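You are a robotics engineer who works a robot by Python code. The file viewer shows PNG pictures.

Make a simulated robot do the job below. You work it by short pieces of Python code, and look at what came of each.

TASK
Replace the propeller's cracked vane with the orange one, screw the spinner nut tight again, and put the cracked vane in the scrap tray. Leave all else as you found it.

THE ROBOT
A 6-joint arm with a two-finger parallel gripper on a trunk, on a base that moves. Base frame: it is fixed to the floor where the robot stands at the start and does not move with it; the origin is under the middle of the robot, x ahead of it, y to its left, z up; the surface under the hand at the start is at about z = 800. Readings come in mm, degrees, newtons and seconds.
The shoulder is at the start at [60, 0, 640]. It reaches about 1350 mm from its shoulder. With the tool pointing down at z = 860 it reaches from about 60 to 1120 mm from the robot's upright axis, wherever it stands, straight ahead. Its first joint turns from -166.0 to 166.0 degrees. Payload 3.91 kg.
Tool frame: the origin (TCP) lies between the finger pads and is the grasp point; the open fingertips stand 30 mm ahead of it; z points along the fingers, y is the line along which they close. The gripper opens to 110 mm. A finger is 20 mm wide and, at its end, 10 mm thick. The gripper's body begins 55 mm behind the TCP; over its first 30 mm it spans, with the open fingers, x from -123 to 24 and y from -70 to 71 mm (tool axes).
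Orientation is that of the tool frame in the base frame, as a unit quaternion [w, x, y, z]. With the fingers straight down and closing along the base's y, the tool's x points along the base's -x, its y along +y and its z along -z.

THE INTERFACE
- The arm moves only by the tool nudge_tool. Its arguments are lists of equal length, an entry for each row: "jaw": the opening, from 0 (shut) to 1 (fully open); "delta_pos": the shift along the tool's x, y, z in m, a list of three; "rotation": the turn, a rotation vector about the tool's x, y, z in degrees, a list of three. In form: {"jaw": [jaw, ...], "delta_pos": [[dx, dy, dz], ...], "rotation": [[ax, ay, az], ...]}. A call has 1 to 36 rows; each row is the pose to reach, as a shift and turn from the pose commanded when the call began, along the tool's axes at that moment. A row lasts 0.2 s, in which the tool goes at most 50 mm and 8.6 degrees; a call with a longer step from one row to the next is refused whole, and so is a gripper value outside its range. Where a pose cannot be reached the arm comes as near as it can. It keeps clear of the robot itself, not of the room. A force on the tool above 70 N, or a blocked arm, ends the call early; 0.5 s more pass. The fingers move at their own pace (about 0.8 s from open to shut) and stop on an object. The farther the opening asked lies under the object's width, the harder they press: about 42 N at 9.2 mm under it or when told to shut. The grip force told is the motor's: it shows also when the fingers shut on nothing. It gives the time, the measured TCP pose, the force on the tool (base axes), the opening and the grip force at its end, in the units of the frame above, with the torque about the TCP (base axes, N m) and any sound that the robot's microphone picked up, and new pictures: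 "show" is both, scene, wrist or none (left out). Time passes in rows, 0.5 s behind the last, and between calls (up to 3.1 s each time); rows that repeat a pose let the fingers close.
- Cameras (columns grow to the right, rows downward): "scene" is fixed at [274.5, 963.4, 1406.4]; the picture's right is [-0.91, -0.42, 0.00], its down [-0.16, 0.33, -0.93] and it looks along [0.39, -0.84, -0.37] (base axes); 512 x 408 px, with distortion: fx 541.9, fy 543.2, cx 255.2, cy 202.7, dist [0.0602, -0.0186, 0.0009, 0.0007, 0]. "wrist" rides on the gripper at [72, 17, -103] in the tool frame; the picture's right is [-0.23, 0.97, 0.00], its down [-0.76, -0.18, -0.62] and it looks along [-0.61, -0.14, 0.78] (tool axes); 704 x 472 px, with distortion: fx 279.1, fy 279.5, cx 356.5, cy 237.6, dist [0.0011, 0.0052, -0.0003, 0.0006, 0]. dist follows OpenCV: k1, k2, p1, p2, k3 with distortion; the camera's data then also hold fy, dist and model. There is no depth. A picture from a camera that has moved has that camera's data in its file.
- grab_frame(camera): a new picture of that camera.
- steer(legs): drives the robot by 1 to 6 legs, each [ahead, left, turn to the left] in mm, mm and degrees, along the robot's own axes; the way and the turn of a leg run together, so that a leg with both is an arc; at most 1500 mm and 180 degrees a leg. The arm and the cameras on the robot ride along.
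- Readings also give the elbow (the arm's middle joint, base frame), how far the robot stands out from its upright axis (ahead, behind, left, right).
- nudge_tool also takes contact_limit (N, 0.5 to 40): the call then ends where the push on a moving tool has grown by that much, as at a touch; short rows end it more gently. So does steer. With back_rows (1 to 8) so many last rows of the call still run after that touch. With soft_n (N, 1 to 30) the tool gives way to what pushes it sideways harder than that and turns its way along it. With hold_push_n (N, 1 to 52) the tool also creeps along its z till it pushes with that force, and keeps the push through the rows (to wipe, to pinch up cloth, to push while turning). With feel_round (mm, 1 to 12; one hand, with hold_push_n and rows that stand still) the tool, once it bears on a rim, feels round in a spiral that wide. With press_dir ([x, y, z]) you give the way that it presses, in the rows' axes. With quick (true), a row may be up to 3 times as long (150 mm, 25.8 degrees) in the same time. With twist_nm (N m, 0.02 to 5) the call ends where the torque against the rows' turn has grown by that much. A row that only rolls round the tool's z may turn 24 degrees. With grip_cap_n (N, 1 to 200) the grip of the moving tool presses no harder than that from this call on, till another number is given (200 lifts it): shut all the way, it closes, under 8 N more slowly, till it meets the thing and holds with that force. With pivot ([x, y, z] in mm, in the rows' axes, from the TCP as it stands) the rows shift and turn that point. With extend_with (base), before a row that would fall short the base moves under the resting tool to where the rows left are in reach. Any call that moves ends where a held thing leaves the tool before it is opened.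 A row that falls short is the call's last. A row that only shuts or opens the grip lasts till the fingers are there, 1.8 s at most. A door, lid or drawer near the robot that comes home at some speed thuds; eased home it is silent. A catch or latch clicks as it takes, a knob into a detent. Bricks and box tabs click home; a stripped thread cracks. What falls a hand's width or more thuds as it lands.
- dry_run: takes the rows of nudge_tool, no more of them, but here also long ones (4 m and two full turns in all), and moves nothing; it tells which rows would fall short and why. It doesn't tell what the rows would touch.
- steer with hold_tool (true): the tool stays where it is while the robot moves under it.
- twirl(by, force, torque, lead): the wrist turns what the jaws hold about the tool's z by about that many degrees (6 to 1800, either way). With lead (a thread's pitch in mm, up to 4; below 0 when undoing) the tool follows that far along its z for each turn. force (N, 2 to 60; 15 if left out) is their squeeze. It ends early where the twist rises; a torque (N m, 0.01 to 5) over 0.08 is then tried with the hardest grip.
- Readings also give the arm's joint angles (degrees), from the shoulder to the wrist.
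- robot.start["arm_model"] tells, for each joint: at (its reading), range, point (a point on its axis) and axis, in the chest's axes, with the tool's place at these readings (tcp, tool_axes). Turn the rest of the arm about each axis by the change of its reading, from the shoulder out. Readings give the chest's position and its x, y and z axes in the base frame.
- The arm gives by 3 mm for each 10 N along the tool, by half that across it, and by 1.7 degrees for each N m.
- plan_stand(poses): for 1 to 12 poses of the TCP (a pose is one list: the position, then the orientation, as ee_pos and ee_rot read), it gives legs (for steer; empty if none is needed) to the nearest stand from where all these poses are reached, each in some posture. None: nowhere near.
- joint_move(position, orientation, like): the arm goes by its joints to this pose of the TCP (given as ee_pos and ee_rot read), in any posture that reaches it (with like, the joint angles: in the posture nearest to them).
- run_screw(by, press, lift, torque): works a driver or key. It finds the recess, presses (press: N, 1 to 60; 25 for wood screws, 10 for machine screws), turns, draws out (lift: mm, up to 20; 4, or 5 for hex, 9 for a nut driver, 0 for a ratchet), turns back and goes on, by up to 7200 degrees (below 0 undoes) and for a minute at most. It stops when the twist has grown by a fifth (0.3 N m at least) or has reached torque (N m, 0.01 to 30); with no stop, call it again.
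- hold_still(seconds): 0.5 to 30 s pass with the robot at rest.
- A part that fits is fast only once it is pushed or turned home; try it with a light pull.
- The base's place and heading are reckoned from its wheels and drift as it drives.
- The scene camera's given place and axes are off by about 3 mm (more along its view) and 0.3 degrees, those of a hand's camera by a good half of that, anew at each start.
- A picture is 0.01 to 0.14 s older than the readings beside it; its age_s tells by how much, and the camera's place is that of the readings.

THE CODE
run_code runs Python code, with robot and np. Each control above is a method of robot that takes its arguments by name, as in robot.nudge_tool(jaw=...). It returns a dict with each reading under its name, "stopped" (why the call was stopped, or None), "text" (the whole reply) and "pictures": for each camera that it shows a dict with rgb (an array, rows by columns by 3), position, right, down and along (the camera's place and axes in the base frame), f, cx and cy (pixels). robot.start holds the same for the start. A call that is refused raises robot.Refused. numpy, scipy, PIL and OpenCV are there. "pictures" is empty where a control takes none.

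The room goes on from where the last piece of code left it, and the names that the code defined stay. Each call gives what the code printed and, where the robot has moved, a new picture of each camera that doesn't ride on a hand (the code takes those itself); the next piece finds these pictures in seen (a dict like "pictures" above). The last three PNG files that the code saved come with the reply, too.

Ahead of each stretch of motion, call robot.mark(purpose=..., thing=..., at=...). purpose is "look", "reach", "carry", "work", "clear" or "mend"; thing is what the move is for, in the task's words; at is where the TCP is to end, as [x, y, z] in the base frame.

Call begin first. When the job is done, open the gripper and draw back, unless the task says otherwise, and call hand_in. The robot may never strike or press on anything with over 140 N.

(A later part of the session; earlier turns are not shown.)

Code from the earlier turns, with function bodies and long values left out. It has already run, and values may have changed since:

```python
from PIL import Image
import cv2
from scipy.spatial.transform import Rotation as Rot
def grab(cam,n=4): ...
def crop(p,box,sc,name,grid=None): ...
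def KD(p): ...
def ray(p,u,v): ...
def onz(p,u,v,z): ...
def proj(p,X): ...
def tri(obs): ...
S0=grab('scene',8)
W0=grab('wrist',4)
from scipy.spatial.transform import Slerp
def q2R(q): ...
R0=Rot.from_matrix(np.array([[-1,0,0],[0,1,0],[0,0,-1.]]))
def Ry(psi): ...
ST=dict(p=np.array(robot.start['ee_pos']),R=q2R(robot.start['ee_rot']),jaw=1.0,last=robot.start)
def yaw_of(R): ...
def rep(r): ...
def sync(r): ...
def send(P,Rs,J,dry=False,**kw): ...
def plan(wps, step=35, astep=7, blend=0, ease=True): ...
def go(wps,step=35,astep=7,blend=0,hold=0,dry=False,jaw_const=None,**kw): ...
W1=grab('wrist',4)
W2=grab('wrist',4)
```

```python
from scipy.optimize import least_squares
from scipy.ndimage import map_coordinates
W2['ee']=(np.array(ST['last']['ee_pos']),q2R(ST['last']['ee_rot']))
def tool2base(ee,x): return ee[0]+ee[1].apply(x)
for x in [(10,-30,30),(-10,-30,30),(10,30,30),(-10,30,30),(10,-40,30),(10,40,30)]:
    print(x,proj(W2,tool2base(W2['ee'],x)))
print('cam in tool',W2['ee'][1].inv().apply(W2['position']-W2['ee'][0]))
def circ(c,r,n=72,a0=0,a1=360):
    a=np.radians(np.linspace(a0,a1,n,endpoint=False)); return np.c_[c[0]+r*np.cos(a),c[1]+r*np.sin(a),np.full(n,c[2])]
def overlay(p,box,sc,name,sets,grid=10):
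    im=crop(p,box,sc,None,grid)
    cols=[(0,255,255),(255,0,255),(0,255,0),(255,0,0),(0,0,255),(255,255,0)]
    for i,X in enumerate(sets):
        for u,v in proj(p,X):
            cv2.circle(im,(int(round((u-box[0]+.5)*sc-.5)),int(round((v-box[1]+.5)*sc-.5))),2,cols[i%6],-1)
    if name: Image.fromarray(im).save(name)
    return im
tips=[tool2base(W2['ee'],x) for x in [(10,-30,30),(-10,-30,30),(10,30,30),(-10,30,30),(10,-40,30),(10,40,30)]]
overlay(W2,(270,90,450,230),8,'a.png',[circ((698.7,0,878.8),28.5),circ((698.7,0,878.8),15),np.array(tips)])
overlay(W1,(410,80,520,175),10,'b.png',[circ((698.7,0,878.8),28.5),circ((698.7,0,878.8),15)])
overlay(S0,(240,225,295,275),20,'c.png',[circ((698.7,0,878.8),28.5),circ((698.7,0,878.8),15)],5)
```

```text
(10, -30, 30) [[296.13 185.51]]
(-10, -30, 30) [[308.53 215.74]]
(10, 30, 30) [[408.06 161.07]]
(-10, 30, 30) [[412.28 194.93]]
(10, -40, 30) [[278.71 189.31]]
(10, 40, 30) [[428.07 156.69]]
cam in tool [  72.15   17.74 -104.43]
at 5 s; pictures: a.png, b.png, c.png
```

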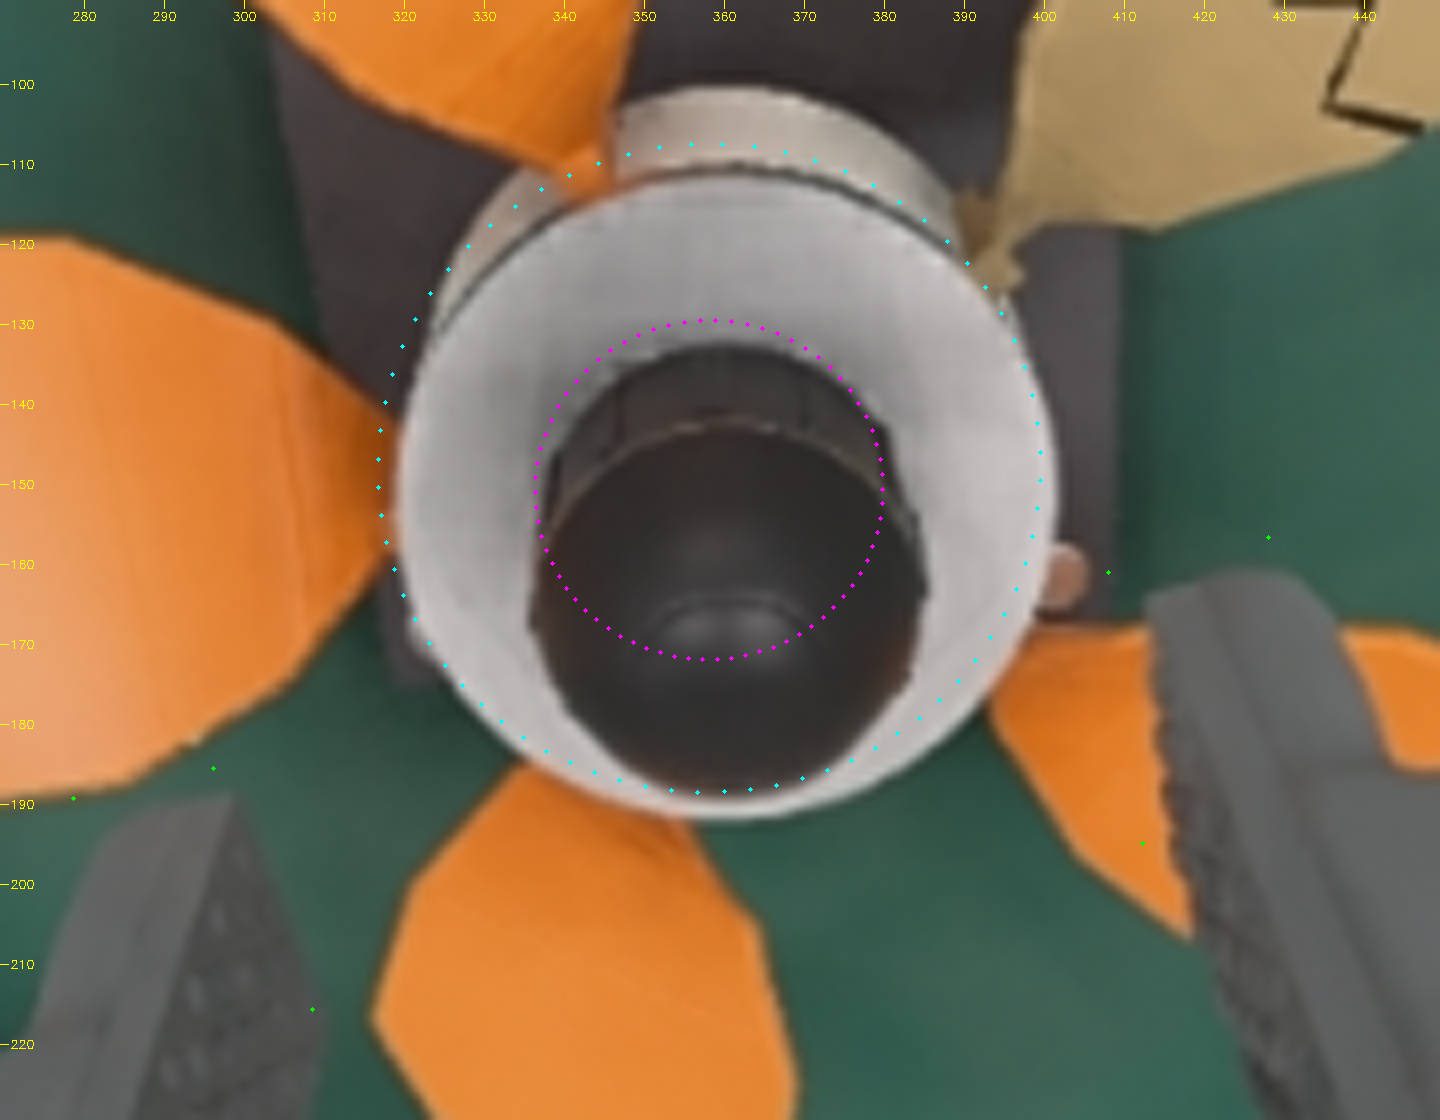

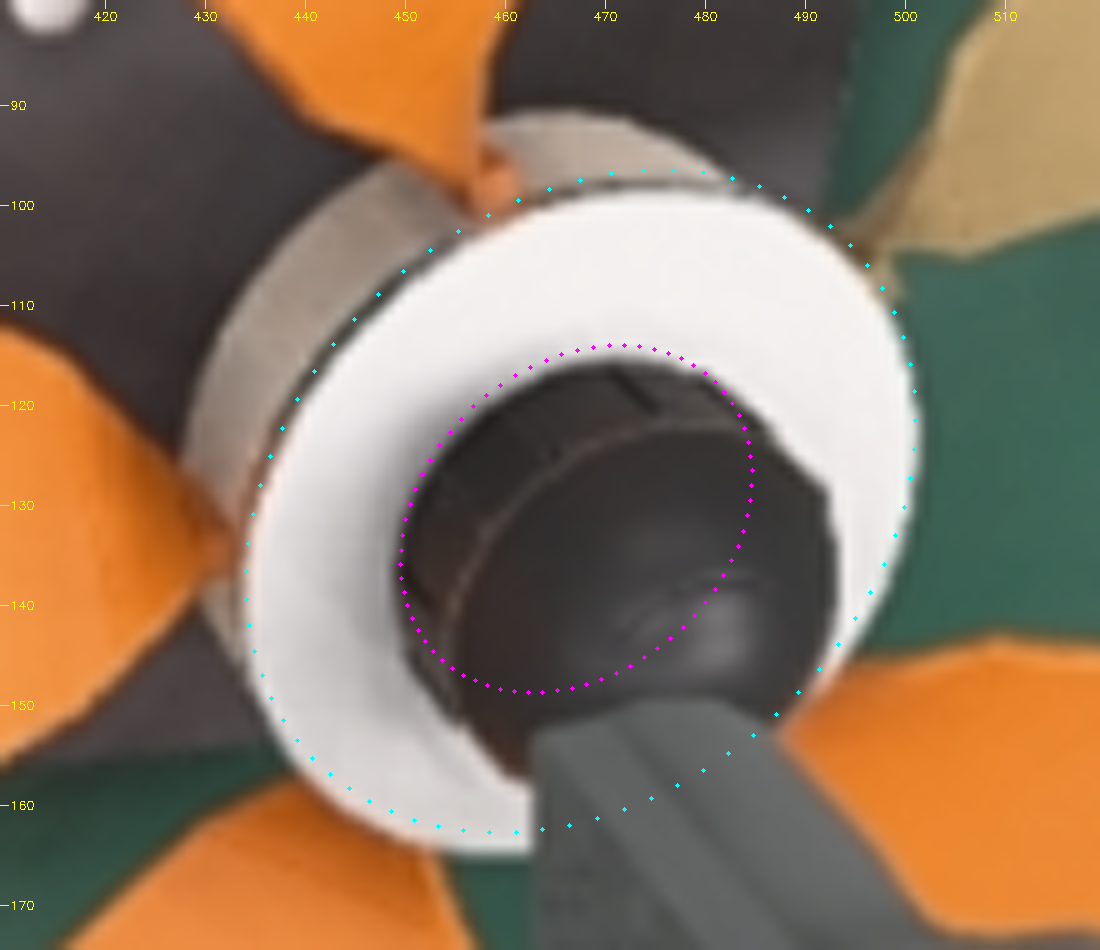

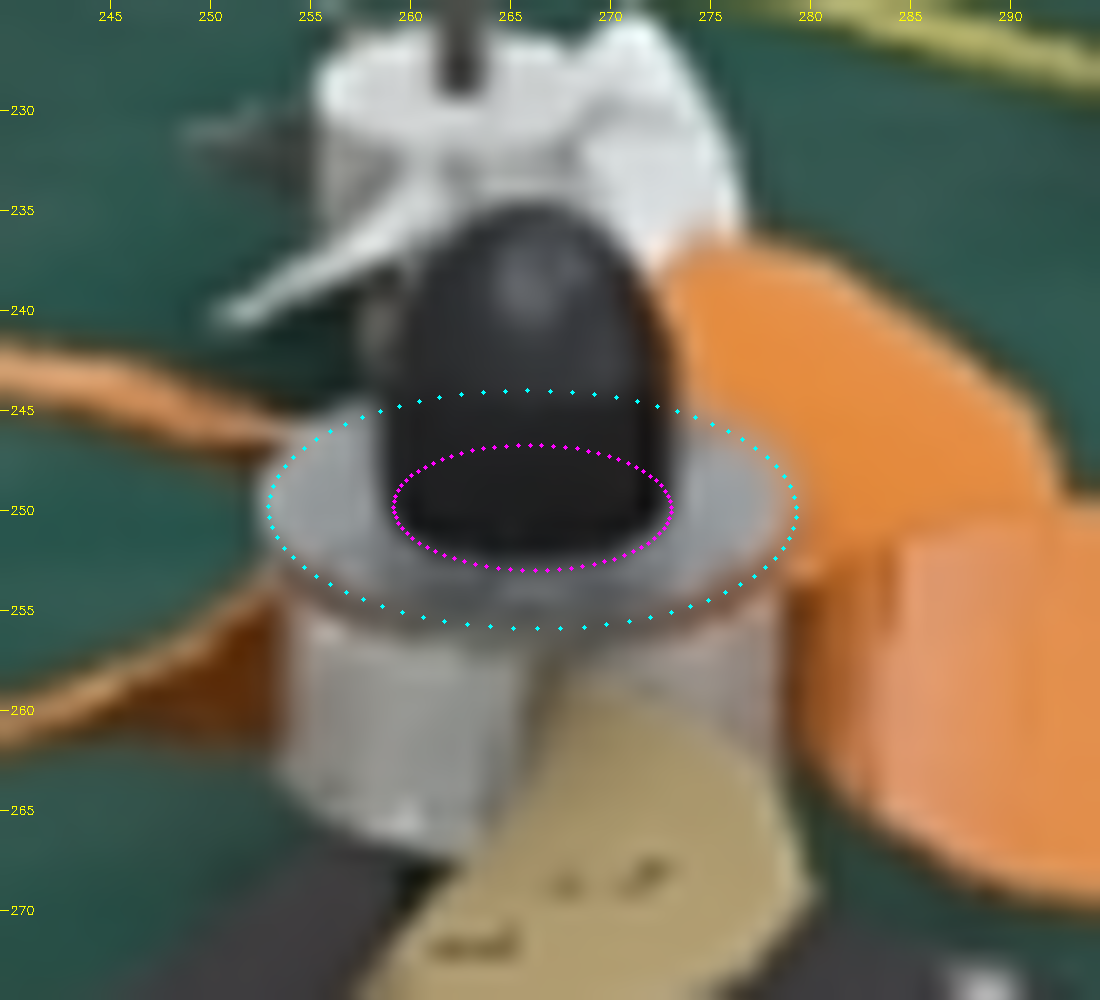

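```python
r=robot.grab_frame(camera='wrist')
print({k:v for k,v in r.items() if k!='pictures'})
np.set_printoptions(precision=4,suppress=True)
def camR(p): return np.array([p['right'],p['down'],p['along']]).T
ee0=(np.array(robot.start['ee_pos']),q2R(robot.start['ee_rot']))
for p,ee in ((W0,ee0),(W1,(np.array([670.5,-93.6,1025.5]),Ry(-0.11))),(W2,W2['ee']),(r['pictures']['wrist'],W2['ee'])):
    print(p['position'],ee[1].inv().apply(p['position']-ee[0])); print(ee[1].inv().as_matrix()@camR(p))
np.set_printoptions(precision=2,suppress=True)
crop(W2,(260,150,460,250),7,'a.png',10)
crop(W1,(200,140,300,250),9,'b.png',10)
```

```text
{'stopped': None, 'text': 'taken', 'taken': ''}
[ 479.8 -281.4 1151.5] [  73.1125   18.0063 -102.9726]
[[-0.2293 -0.7585 -0.6099]
 [ 0.9734 -0.1789 -0.1434]
 [-0.0004 -0.6267  0.7794]]
[ 597.3  -76.4 1129.5] [  73.2329   17.0594 -104.    ]
[[-0.2241 -0.7609 -0.6089]
 [ 0.9745 -0.1747 -0.1404]
 [ 0.0004 -0.6248  0.7808]]
[ 625.7   15.9 1066.3] [  72.1474   17.7362 -104.425 ]
[[-0.2281 -0.7615 -0.6067]
 [ 0.9736 -0.1789 -0.1417]
 [-0.0005 -0.623   0.7822]]
[ 625.7   15.9 1066.3] [  72.1474   17.7362 -104.425 ]
[[-0.2281 -0.7615 -0.6067]
 [ 0.9736 -0.1789 -0.1417]
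 [-0.0005 -0.623   0.7822]]
at 5 s; pictures: a.png, b.png
```

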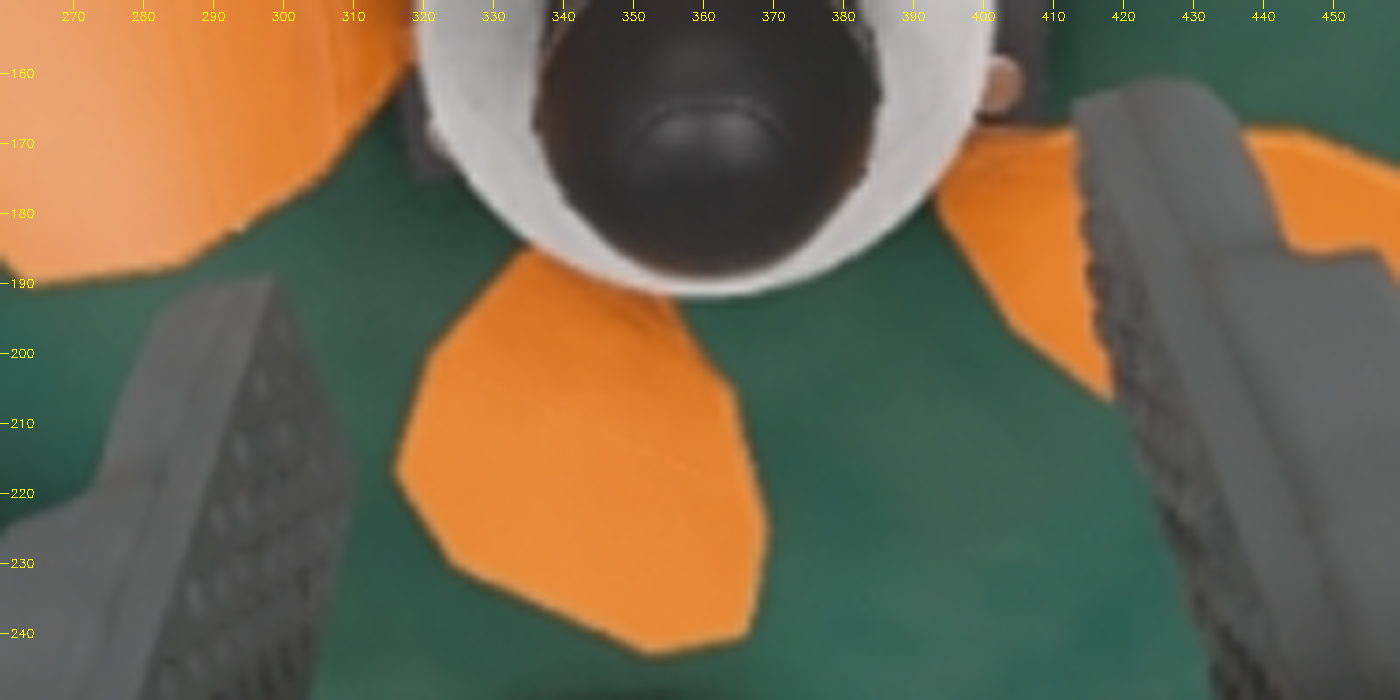

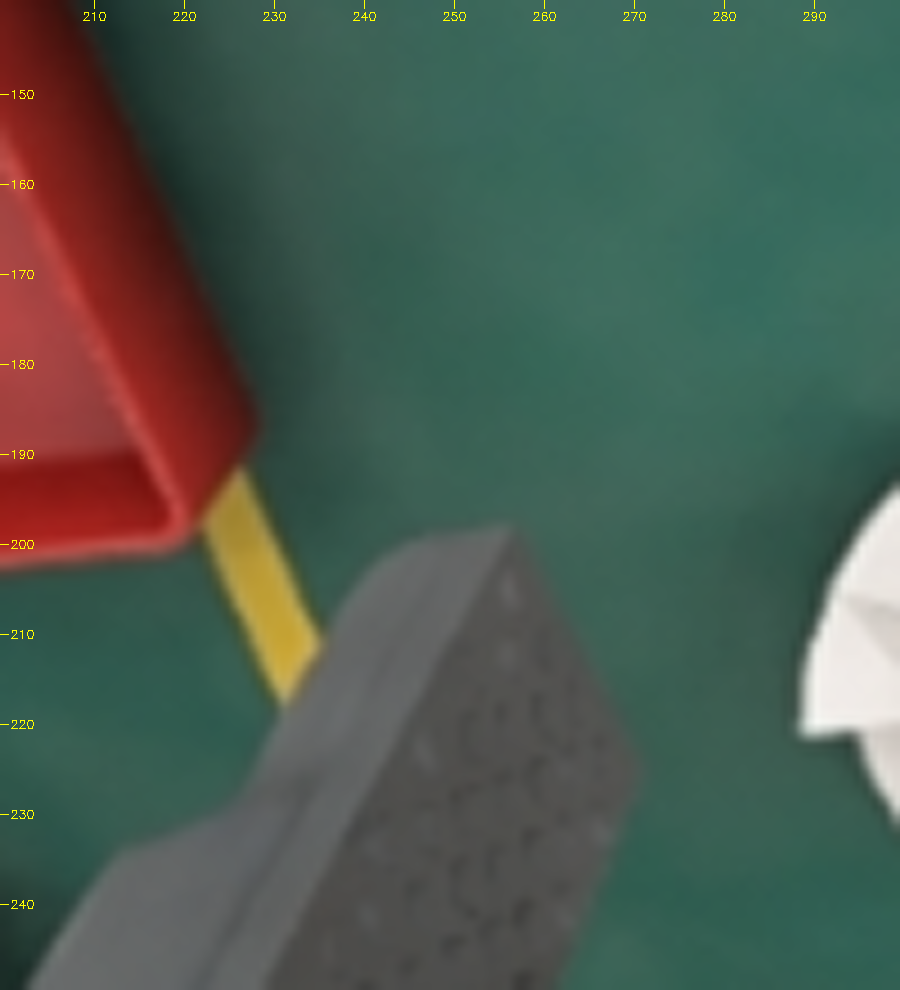

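```python
CT=np.array([72.6,17.5,-103.8])
_M=np.mean([np.array([[-0.2293,-0.7585,-0.6099],[0.9734,-0.1789,-0.1434],[-0.0004,-0.6267,0.7794]]),np.array([[-0.2241,-0.7609,-0.6089],[0.9745,-0.1747,-0.1404],[0.0004,-0.6248,0.7808]]),np.array([[-0.2281,-0.7615,-0.6067],[0.9736,-0.1789,-0.1417],[-0.0005,-0.623,0.7822]])],0)
CR=Rot.from_matrix(_M)
def adj(p,d):
    # d: 3 shift (mm, cam axes), 3 rotvec (deg, cam axes)
    R=Rot.from_matrix(camR(p)); q=dict(p)
    q['position']=p['position']+R.apply(d[:3]); M=(R*Rot.from_rotvec(np.radians(d[3:6]))).as_matrix()
    q['right'],q['down'],q['along']=M.T; return q
WT=dict(W2); WT['position']=CT; WT['right'],WT['down'],WT['along']=CR.as_matrix().T
def edgepts(p,X,Xout,w=4,sign=0,ch=None,thr=6):
    im=p['rgb'].astype(float); g=im.mean(2) if ch is None else im@np.array(ch)
    a=proj(p,X);b=proj(p,Xout); out=[]
    for i in range(len(a)):
        t=a[min(i+1,len(a)-1)]-a[max(i-1,0)]; n=np.array([t[1],-t[0]]);n/=np.linalg.norm(n)
        if n@(b[i]-a[i])<0:n=-n
        s=np.arange(-w,w+.01,.1); q=a[i]+s[:,None]*n
        v=map_coordinates(g,[q[:,1],q[:,0]],order=3,mode='nearest'); d=np.gradient(v,s)
        d=np.abs(d) if sign==0 else d*sign
        k=d.argmax()
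        if 0<k<len(s)-1 and d[k]>thr: out.append(q[k])
    return np.array(out)
def rim(p,c,r,**k): return edgepts(p,circ(c,r),circ(c,r+1),**k)
e2=rim(W2,(701,1.2,878.8),28.5,w=2.5,sign=-1,ch=(0,.3,.7))
e1=rim(W1,(700,0.8,878.8),28.5,w=2.5,sign=-1,ch=(0,.3,.7))
e0=rim(W0,(699.5,0.5,878.8),28.5,w=2.5,sign=-1,ch=(0,.3,.7))
def circres(p,e,c,r):
    K,D=KD(p); xy=cv2.undistortPoints(e[:,None,:].astype(float),K,D)[:,0]
    d=np.c_[xy,np.ones(len(xy))]@camR(p).T; t=(c[2]-p['position'][2])/d[:,2]
    X=p['position']+d*t[:,None]; return (np.hypot(X[:,0]-c[0],X[:,1]-c[1])-r)*p['f']/t
for p,e in((W0,e0),(W1,e1),(W2,e2)):
    s=least_squares(lambda x:circres(p,e,(x[0],x[1],878.8),x[2]),[699,0,28],loss='soft_l1',f_scale=.3); print(len(e),s.x,np.median(abs(s.fun)))
def blob(p,u,v,r=6):
    g=p['rgb'].astype(float).mean(2); u0,v0=int(round(u)),int(round(v)); a=g[v0-r:v0+r+1,u0-r:u0+r+1]
    m=np.clip((a-(np.percentile(a,15)*.65+a.max()*.35))/10+.5,0,1); yy,xx=np.mgrid[v0-r:v0+r+1,u0-r:u0+r+1]
    return (m*xx).sum()/m.sum(),(m*yy).sum()/m.sum()
print(blob(W0,592.2,137.9,5),blob(W1,414.5,78),blob(W1,490.5,70,5),blob(W0,225,150.5,5),blob(W1,50,181.5))
crop(W1,(390,0,580,140),7,'a.png',10)
crop(W1,(355,95,560,220),7,'b.png',10)
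crop(W2,(380,20,490,140),9,'c.png',10)
```

```text
58 [699.47  -1.04  28.85] 0.09023568278195779
63 [700.53  -0.02  28.86] 0.09119439337527503
72 [701.56   0.81  28.74] 0.0766172227984931
(np.float64(592.1008737092931), np.float64(137.8657664813344)) (np.float64(414.53140069371983), np.float64(78.26555934688812)) (np.float64(490.484519085676), np.float64(69.59199128150675)) (np.float64(225.01235670686322), np.float64(150.46910823284205)) (np.float64(50.06765995392732), np.float64(181.37471204577542))
at 5 s; pictures: a.png, b.png, c.png
```

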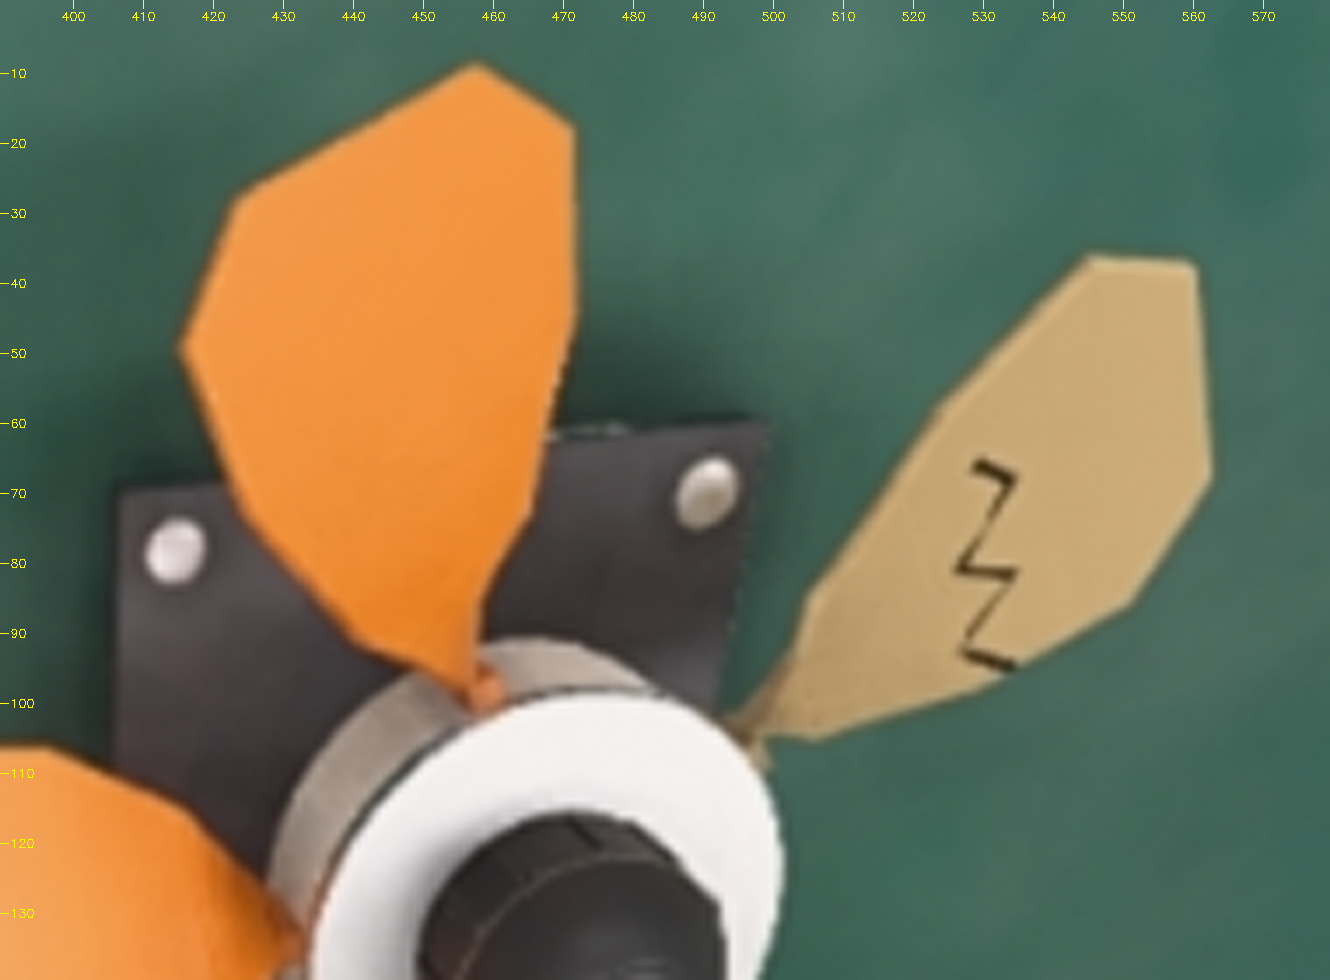

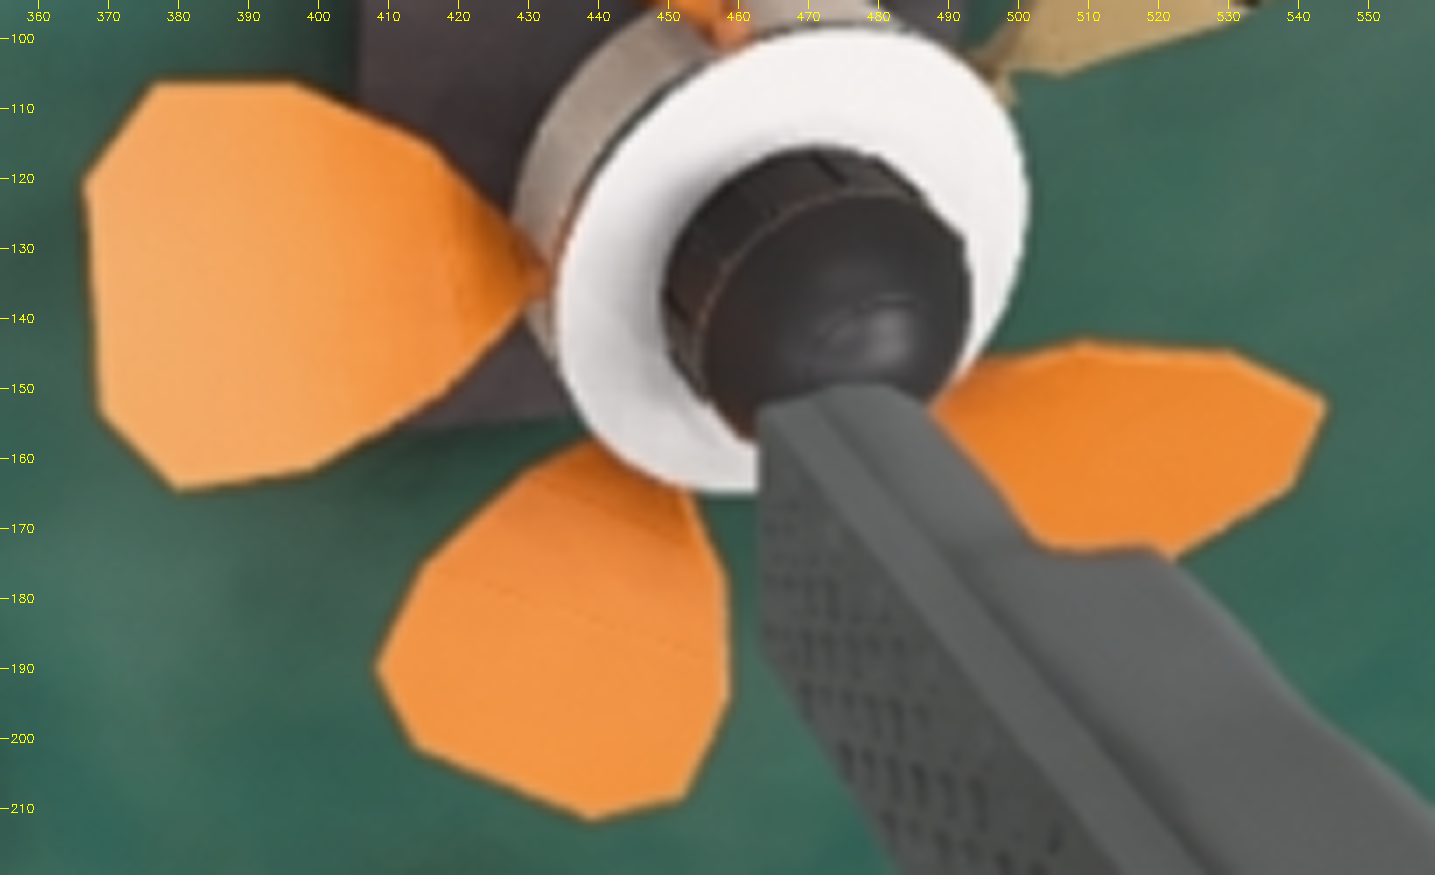

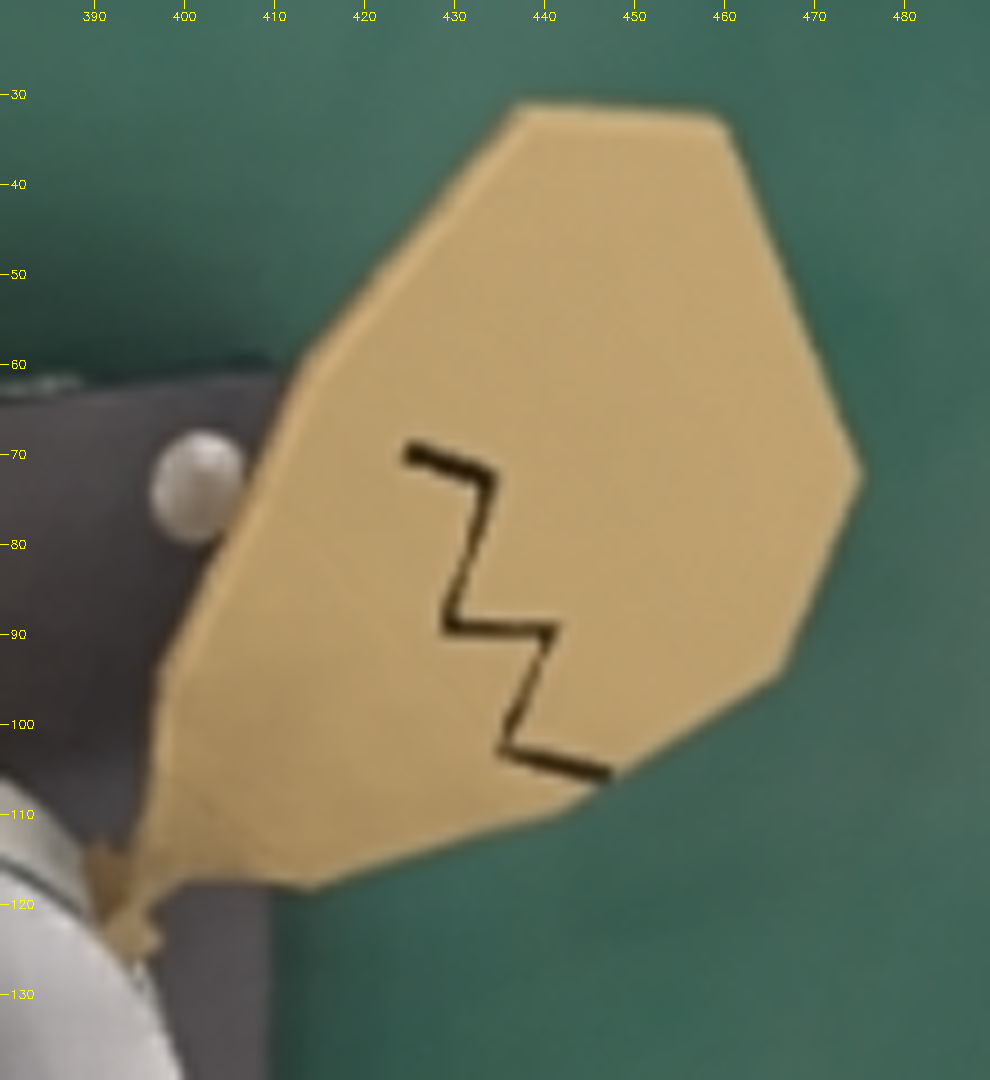

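```python
VO=[ # view, vane k (az=az0+72k; 0 cracked), side(0 CW,1 CCW), station, u,v
(1,1,0,0,457.5,8.5),(1,1,0,1,471.5,17.5),(1,1,0,2,472,44),(1,1,0,3,465,73),(1,1,1,0,423.5,28),(1,1,1,1,415,49.5),(1,1,1,2,424.5,73),(1,1,1,3,440,91),
(1,2,0,0,366.5,121),(1,2,0,1,376.5,106),(1,2,0,2,397,106),(1,2,0,3,416,115),(1,2,1,0,369,153.5),(1,2,1,1,380,164.5),(1,2,1,2,399,161.5),(1,2,1,3,418,150.5),
(1,0,1,0,560.5,37),(1,0,1,1,545,36),(1,0,1,2,524,57),(1,0,1,3,505,85),(1,0,0,0,563,68),(1,0,0,1,551,86),(1,0,0,2,531,97.5),(1,0,0,3,506,105),
(1,3,0,0,413.5,201),(1,3,0,1,408,190),(1,3,0,2,415,175.5),(1,3,0,3,429,162),(1,3,1,0,439,212),(1,3,1,1,452.5,208.5),(1,3,1,2,459,193.5),(1,3,1,3,458,177),
(2,0,1,0,459.5,32.5),(2,0,1,1,437,31),(2,0,1,2,413.5,59),(2,0,1,3,397,94),(2,0,0,0,475.5,72.5),(2,0,0,1,466.5,94.5),(2,0,0,2,442,110),(2,0,0,3,414,118.5),
(2,1,0,1,346.5,6),(2,1,0,2,355.5,42),(2,1,0,3,354,78),(2,1,1,0,276.5,18.5),(2,1,1,1,270,47.5),(2,1,1,2,288,79),(2,1,1,3,314,101),
(2,2,0,0,242,137),(2,2,0,1,252,119.5),(2,2,0,2,278,119),(2,2,0,3,303.5,129.5),(2,2,1,0,249,177),(2,2,1,1,263.5,190.5),(2,2,1,2,286,187),(2,2,1,3,306,175),
(2,3,0,0,324,230),(2,3,0,1,316,217),(2,3,0,2,321,200),(2,3,1,0,352,243),(2,3,1,1,366.5,240),(2,3,1,2,369,225),(2,3,1,3,364.5,205.5)]
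FO=[((1,-1),110,256.3,198.0),((-1,-1),110,270.7,225.3),((1,1),110,462.5,152.8),((1,-1),59.9,298.6,189),((-1,-1),59.9,310.3,217.5),((1,1),59.9,412.5,164)]
PO=[[(3,288.8,273.7),(0,592.1,137.87),(1,414.53,78.27)],[(3,271.3,288),(1,490.5,69.6),(2,401.7,73.6)],[(0,225.0,150.47),(1,50.07,181.37)],[(3,186.5,307),(1,620.5,152.5),(2,572.7,171.5)],[(3,138.5,281),(0,654.8,274)],[(3,262.7,214.7),(1,313.7,241.3),(2,207.7,276.6)]]
views=[W0,W1,W2,S0]
def vpt(c,az,q):
    a=np.radians(az); q=np.atleast_2d(q); return np.c_[c[0]+q[:,0]*np.cos(a)-q[:,1]*np.sin(a),c[1]+q[:,0]*np.sin(a)+q[:,1]*np.cos(a),q[:,2]]
def res(x):
    m=x[:6];sc=x[6:12];per=x[12:30].reshape(3,6);c=x[30:33];rw=x[33];f=x[34:37];az=x[37];V=x[38:62].reshape(2,4,3);Pp=x[62:].reshape(-1,3)
    cams=[adj(adj(views[i],per[i]),m) for i in range(3)]+[adj(S0,sc)]
    o=[m[:3]/1.5,m[3:]/.2,sc[:3]/3,sc[3:]/.3,per[:,:3].ravel()/.4,per[:,3:].ravel()/.1,f/.5]
    for i,e in enumerate((e0,e1,e2)): o.append(circres(cams[i],e,c,rw)/.5)
    wt=adj(WT,m)
    for (sx,sy),w,u,v in FO: o.append((proj(wt,[sx*(10+f[0]),sy*(w/2+f[1]),30+f[2]])[0]-[u,v])/.5)
    for i,k,s,t,u,v in VO: o.append((proj(cams[i],vpt(c,az+72*k,V[s,t]))[0]-[u,v])/1.5)
    o.append([(V[0,:,1]+V[1,:,1]).mean()/.1*0+ (V[0,:,0]-V[1,:,0]).mean()/.1])
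    for P,ob in zip(Pp,PO):
        for i,u,v in ob: o.append((proj(cams[i],P)[0]-[u,v])/.4)
    o.append((proj(cams[3],c)[0]-[265.7,249.4])/.4)
    return np.concatenate(o)
V0=np.array([[[r,s*15,870] for r in(95,85,65,45)] for s in(-1,1)])
x0=np.r_[np.zeros(30),699,0,879,28.8,0,0,0,120,V0.ravel(),np.array([tri([(views[i],u,v) for i,u,v in ob])[0] for ob in PO]).ravel()]
s=least_squares(res,x0,loss='soft_l1');x=s.x
print('mount',x[:6],'scene',x[6:12]);print(x[12:30].reshape(3,6));print('c',x[30:34],'f',x[34:37],'az',x[37]);print(x[38:62].reshape(2,4,3));print(x[62:].reshape(-1,3));print(np.sqrt(np.mean(s.fun**2)))
cov=np.linalg.inv(s.jac.T@s.jac);print(np.sqrt(np.diag(cov))[[0,1,2,3,4,5,30,31,32,37]])
MNT=x[:6].copy();SCN=x[6:12].copy();BA=x.copy()
```

```text
mount [-1.08 -0.71 -1.32  0.   -0.12  0.19] scene [-0.42  0.67 -0.15 -0.05 -0.03 -0.11]
[[ 0.03  0.14 -0.08 -0.06  0.03 -0.12]
 [-0.1   0.02  0.35  0.02  0.02  0.14]
 [ 0.06 -0.16 -0.22  0.02 -0.07  0.03]]
c [700.3   -0.37 877.59  29.05] f [-0.38  0.66  0.02] az 117.03090939217006
[[[ 88.08 -12.62 856.08]
  [ 78.16 -22.88 851.35]
  [ 60.1  -21.21 850.03]
  [ 41.75 -12.59 851.13]]

 [[ 87.97  15.46 866.89]
  [ 77.83  25.47 871.43]
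  [ 60.05  23.24 872.97]
  [ 42.25  14.14 872.57]]]
[[ 658.48  -32.06  812.22]
 [ 668.62   41.29  812.33]
 [ 679.42 -558.4   754.99]
 [ 787.14  188.37  818.45]
 [ 940.11  137.04  812.42]
 [ 786.26 -173.72  877.11]]
7.622035999525469
[0.38 0.52 1.22 0.14 0.12 0.12 0.84 0.52 1.38 0.51]
at 5 s; pictures: none, as the robot has not moved
```

```python
PO.pop(2)
x0=np.r_[BA[:62],np.array([tri([(views[i],u,v) for i,u,v in ob])[0] for ob in PO]).ravel()]
s=least_squares(res,x0,loss='soft_l1');x=s.x
print('mount',x[:6],'scene',x[6:12]);print('c',x[30:34],'f',x[34:37],'az',x[37]);print(x[62:].reshape(-1,3));print(np.sqrt(np.mean(s.fun**2)))
MNT=x[:6].copy();SCN=x[6:12].copy();BA=x.copy()
def wgrab(n=4):
    p=grab('wrist',n); R=Rot.from_matrix(camR(p))*CR.inv(); q=adj(p,MNT)
    q['raw']=p; q['ee']=(p['position']-R.apply(CT),R); q['rd']=ST['last']; q['cmd']=(ST['p'].copy(),ST['R'])
    print('ee from cam',q['ee'][0],yaw_of(R)); return q
def sgrab(n=6): return adj(grab('scene',n),SCN)
c=x[30:33]
go([((c[0]+.6,c[1]+.6,c[2]+34),Ry(0),42)],step=15)
W3=wgrab()
overlay(W3,(240,60,480,280),5,'a.png',[circ(c,29),circ(c,15)])
```

```text
mount [-1.01 -0.64 -1.29  0.03 -0.14  0.15] scene [-0.21  0.86 -0.2  -0.04 -0.04 -0.18]
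c [700.3   -0.49 877.51  29.05] f [-0.37  0.65  0.02] az 117.1246418215269
[[ 658.37  -32.31  812.45]
 [ 668.53   41.06  812.21]
 [ 786.85  188.26  818.23]
 [ 940.3   136.69  811.98]
 [ 786.47 -173.76  877.25]]
0.6274036147221356
t 6.4 pos [701.8, 0.7, 912.5] ypr [ 0.    0.   -0.23] F [-1.7, -0.1, 0.0] T [0.0, -0.01, -0.01] w 41.7 ff 0.1 stop None J [-0.1, 5.1, 0.0, 100.9, -0.2, 73.8, 0.1]
   > joints allow a turn about the tool's z of: [170.0, -170.0]
ee from cam [700.69   1.23 911.67] [ 0.05  0.12 -0.07]
at 6 s; pictures: scene, a.png
```

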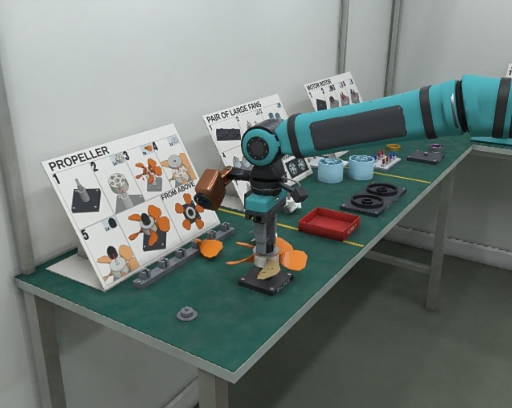

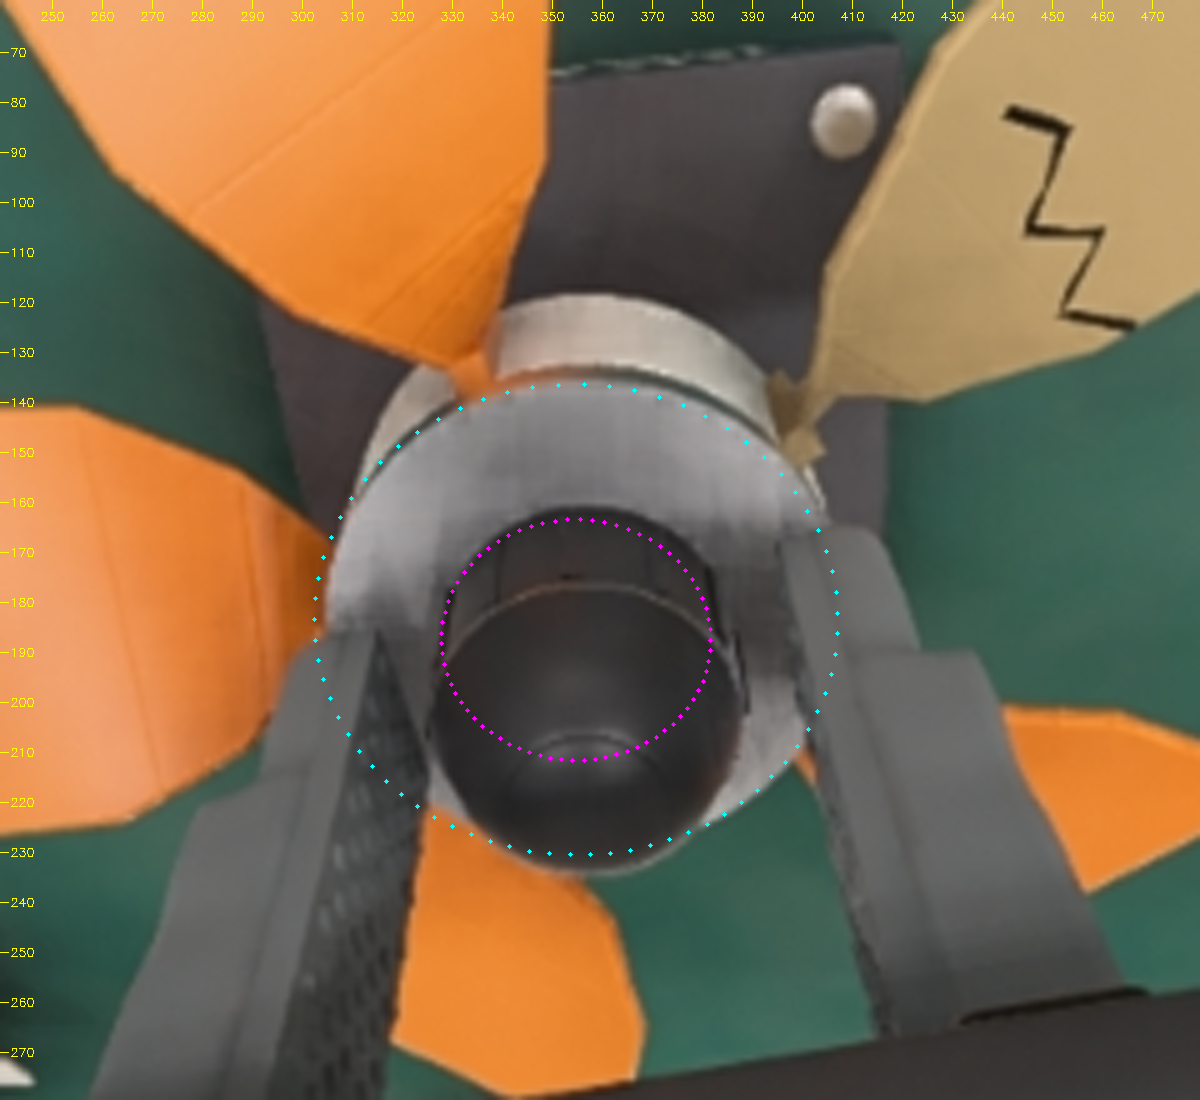

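```python
def washer_in_tool(W,zguess=877.5,c0=(700.3,-.4),a0=0,a1=360,r=29.05,w=2.5):
    X=circ((c0[0],c0[1],zguess),r,60,a0,a1);Xo=circ((c0[0],c0[1],zguess),r+1,60,a0,a1)
    e=edgepts(W,X,Xo,w=w,sign=-1,ch=(0,.3,.7))
    s=least_squares(lambda x:circres(W,e,(x[0],x[1],zguess),r),list(c0),loss='soft_l1',f_scale=.2)
    cc=np.r_[s.x,zguess]; print(len(e),np.median(abs(s.fun)),'c',cc,'tool',W['ee'][1].inv().apply(cc-W['ee'][0])); return cc
washer_in_tool(W3,a0=105,a1=255)
robot.mark(purpose='work',thing='spinner nut',at=[700,0,912])
p=ST['p']+[-.9,-.8,0]
r=send([p]*6,[ST['R']]*6,[30/110,0.1,0,0,0,0])
W4=wgrab(); washer_in_tool(W4,a0=105,a1=255)
crop(W4,(240,60,480,280),5,'a.png',10)
```

```text
58 0.10946217553124626 c [700.13   0.73 877.5 ] tool [ 0.5  -0.46 34.17]
t 7.7 pos [700.8, -0.5, 912.5] ypr [ 0.23 -0.46 -0.11] F [5.7, 0.0, 0.2] T [-0.02, -0.05, 0.01] w 30.4 ff 41.6 stop None J [-0.1, 4.8, 0.0, 101.2, -0.2, 73.4, 0.0]
   > mean force: [4.83, 0.2, -0.17]
   > joints allow a turn about the tool's z of: [170.0, -170.0]
ee from cam [699.11   0.64 911.53] [ 0.19 -0.14 -0.17]
28 0.45001681477859357 c [699.4   0.2 877.5] tool [-0.21 -0.34 34.03]
at 8 s; pictures: scene, a.png
```

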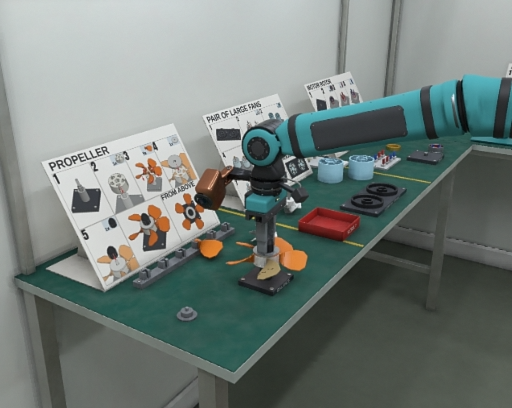

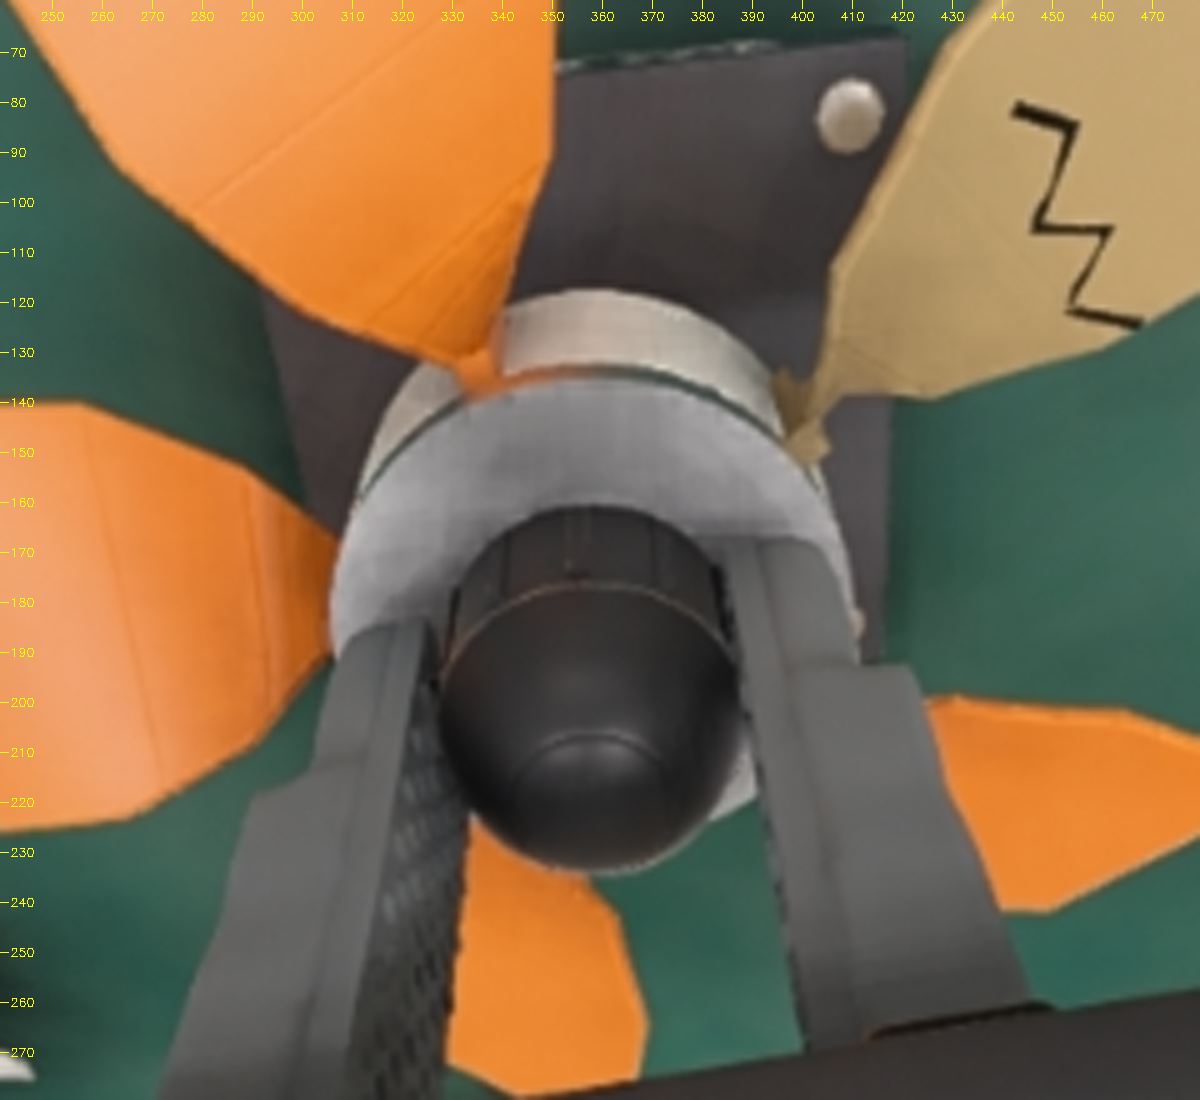

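```python
CMD_NUT=ST['p'].copy(); print(CMD_NUT)
r=robot.twirl(by=-360,force=25,torque=1.5,lead=-2)
rep(r); sync(r)
W5=wgrab(); S5=sgrab()
crop(W5,(240,60,480,280),5,'a.png',10)
crop(S5,(220,200,320,300),10,'b.png',10)
```

```text
[700.    -0.69 911.51]
t 41.4 pos [700.4, -0.8, 914.9] ypr [ 0.8  -0.69 -0.22] F [1.6, 0.6, -0.1] T [0.0, 0.02, 0.02] w 47.9 ff 0.0 stop None J [0.0, 4.7, 0.0, 101.1, -0.2, 73.4, -0.6]
   > mean force: [0.13, 0.12, 0.16]
   > fingers rolled: -360.0
   > strokes: 4
ee from cam [699.13  -0.29 913.57] [ 0.57 -0.47 -0.23]
at 41 s; pictures: scene, a.png, b.png
```

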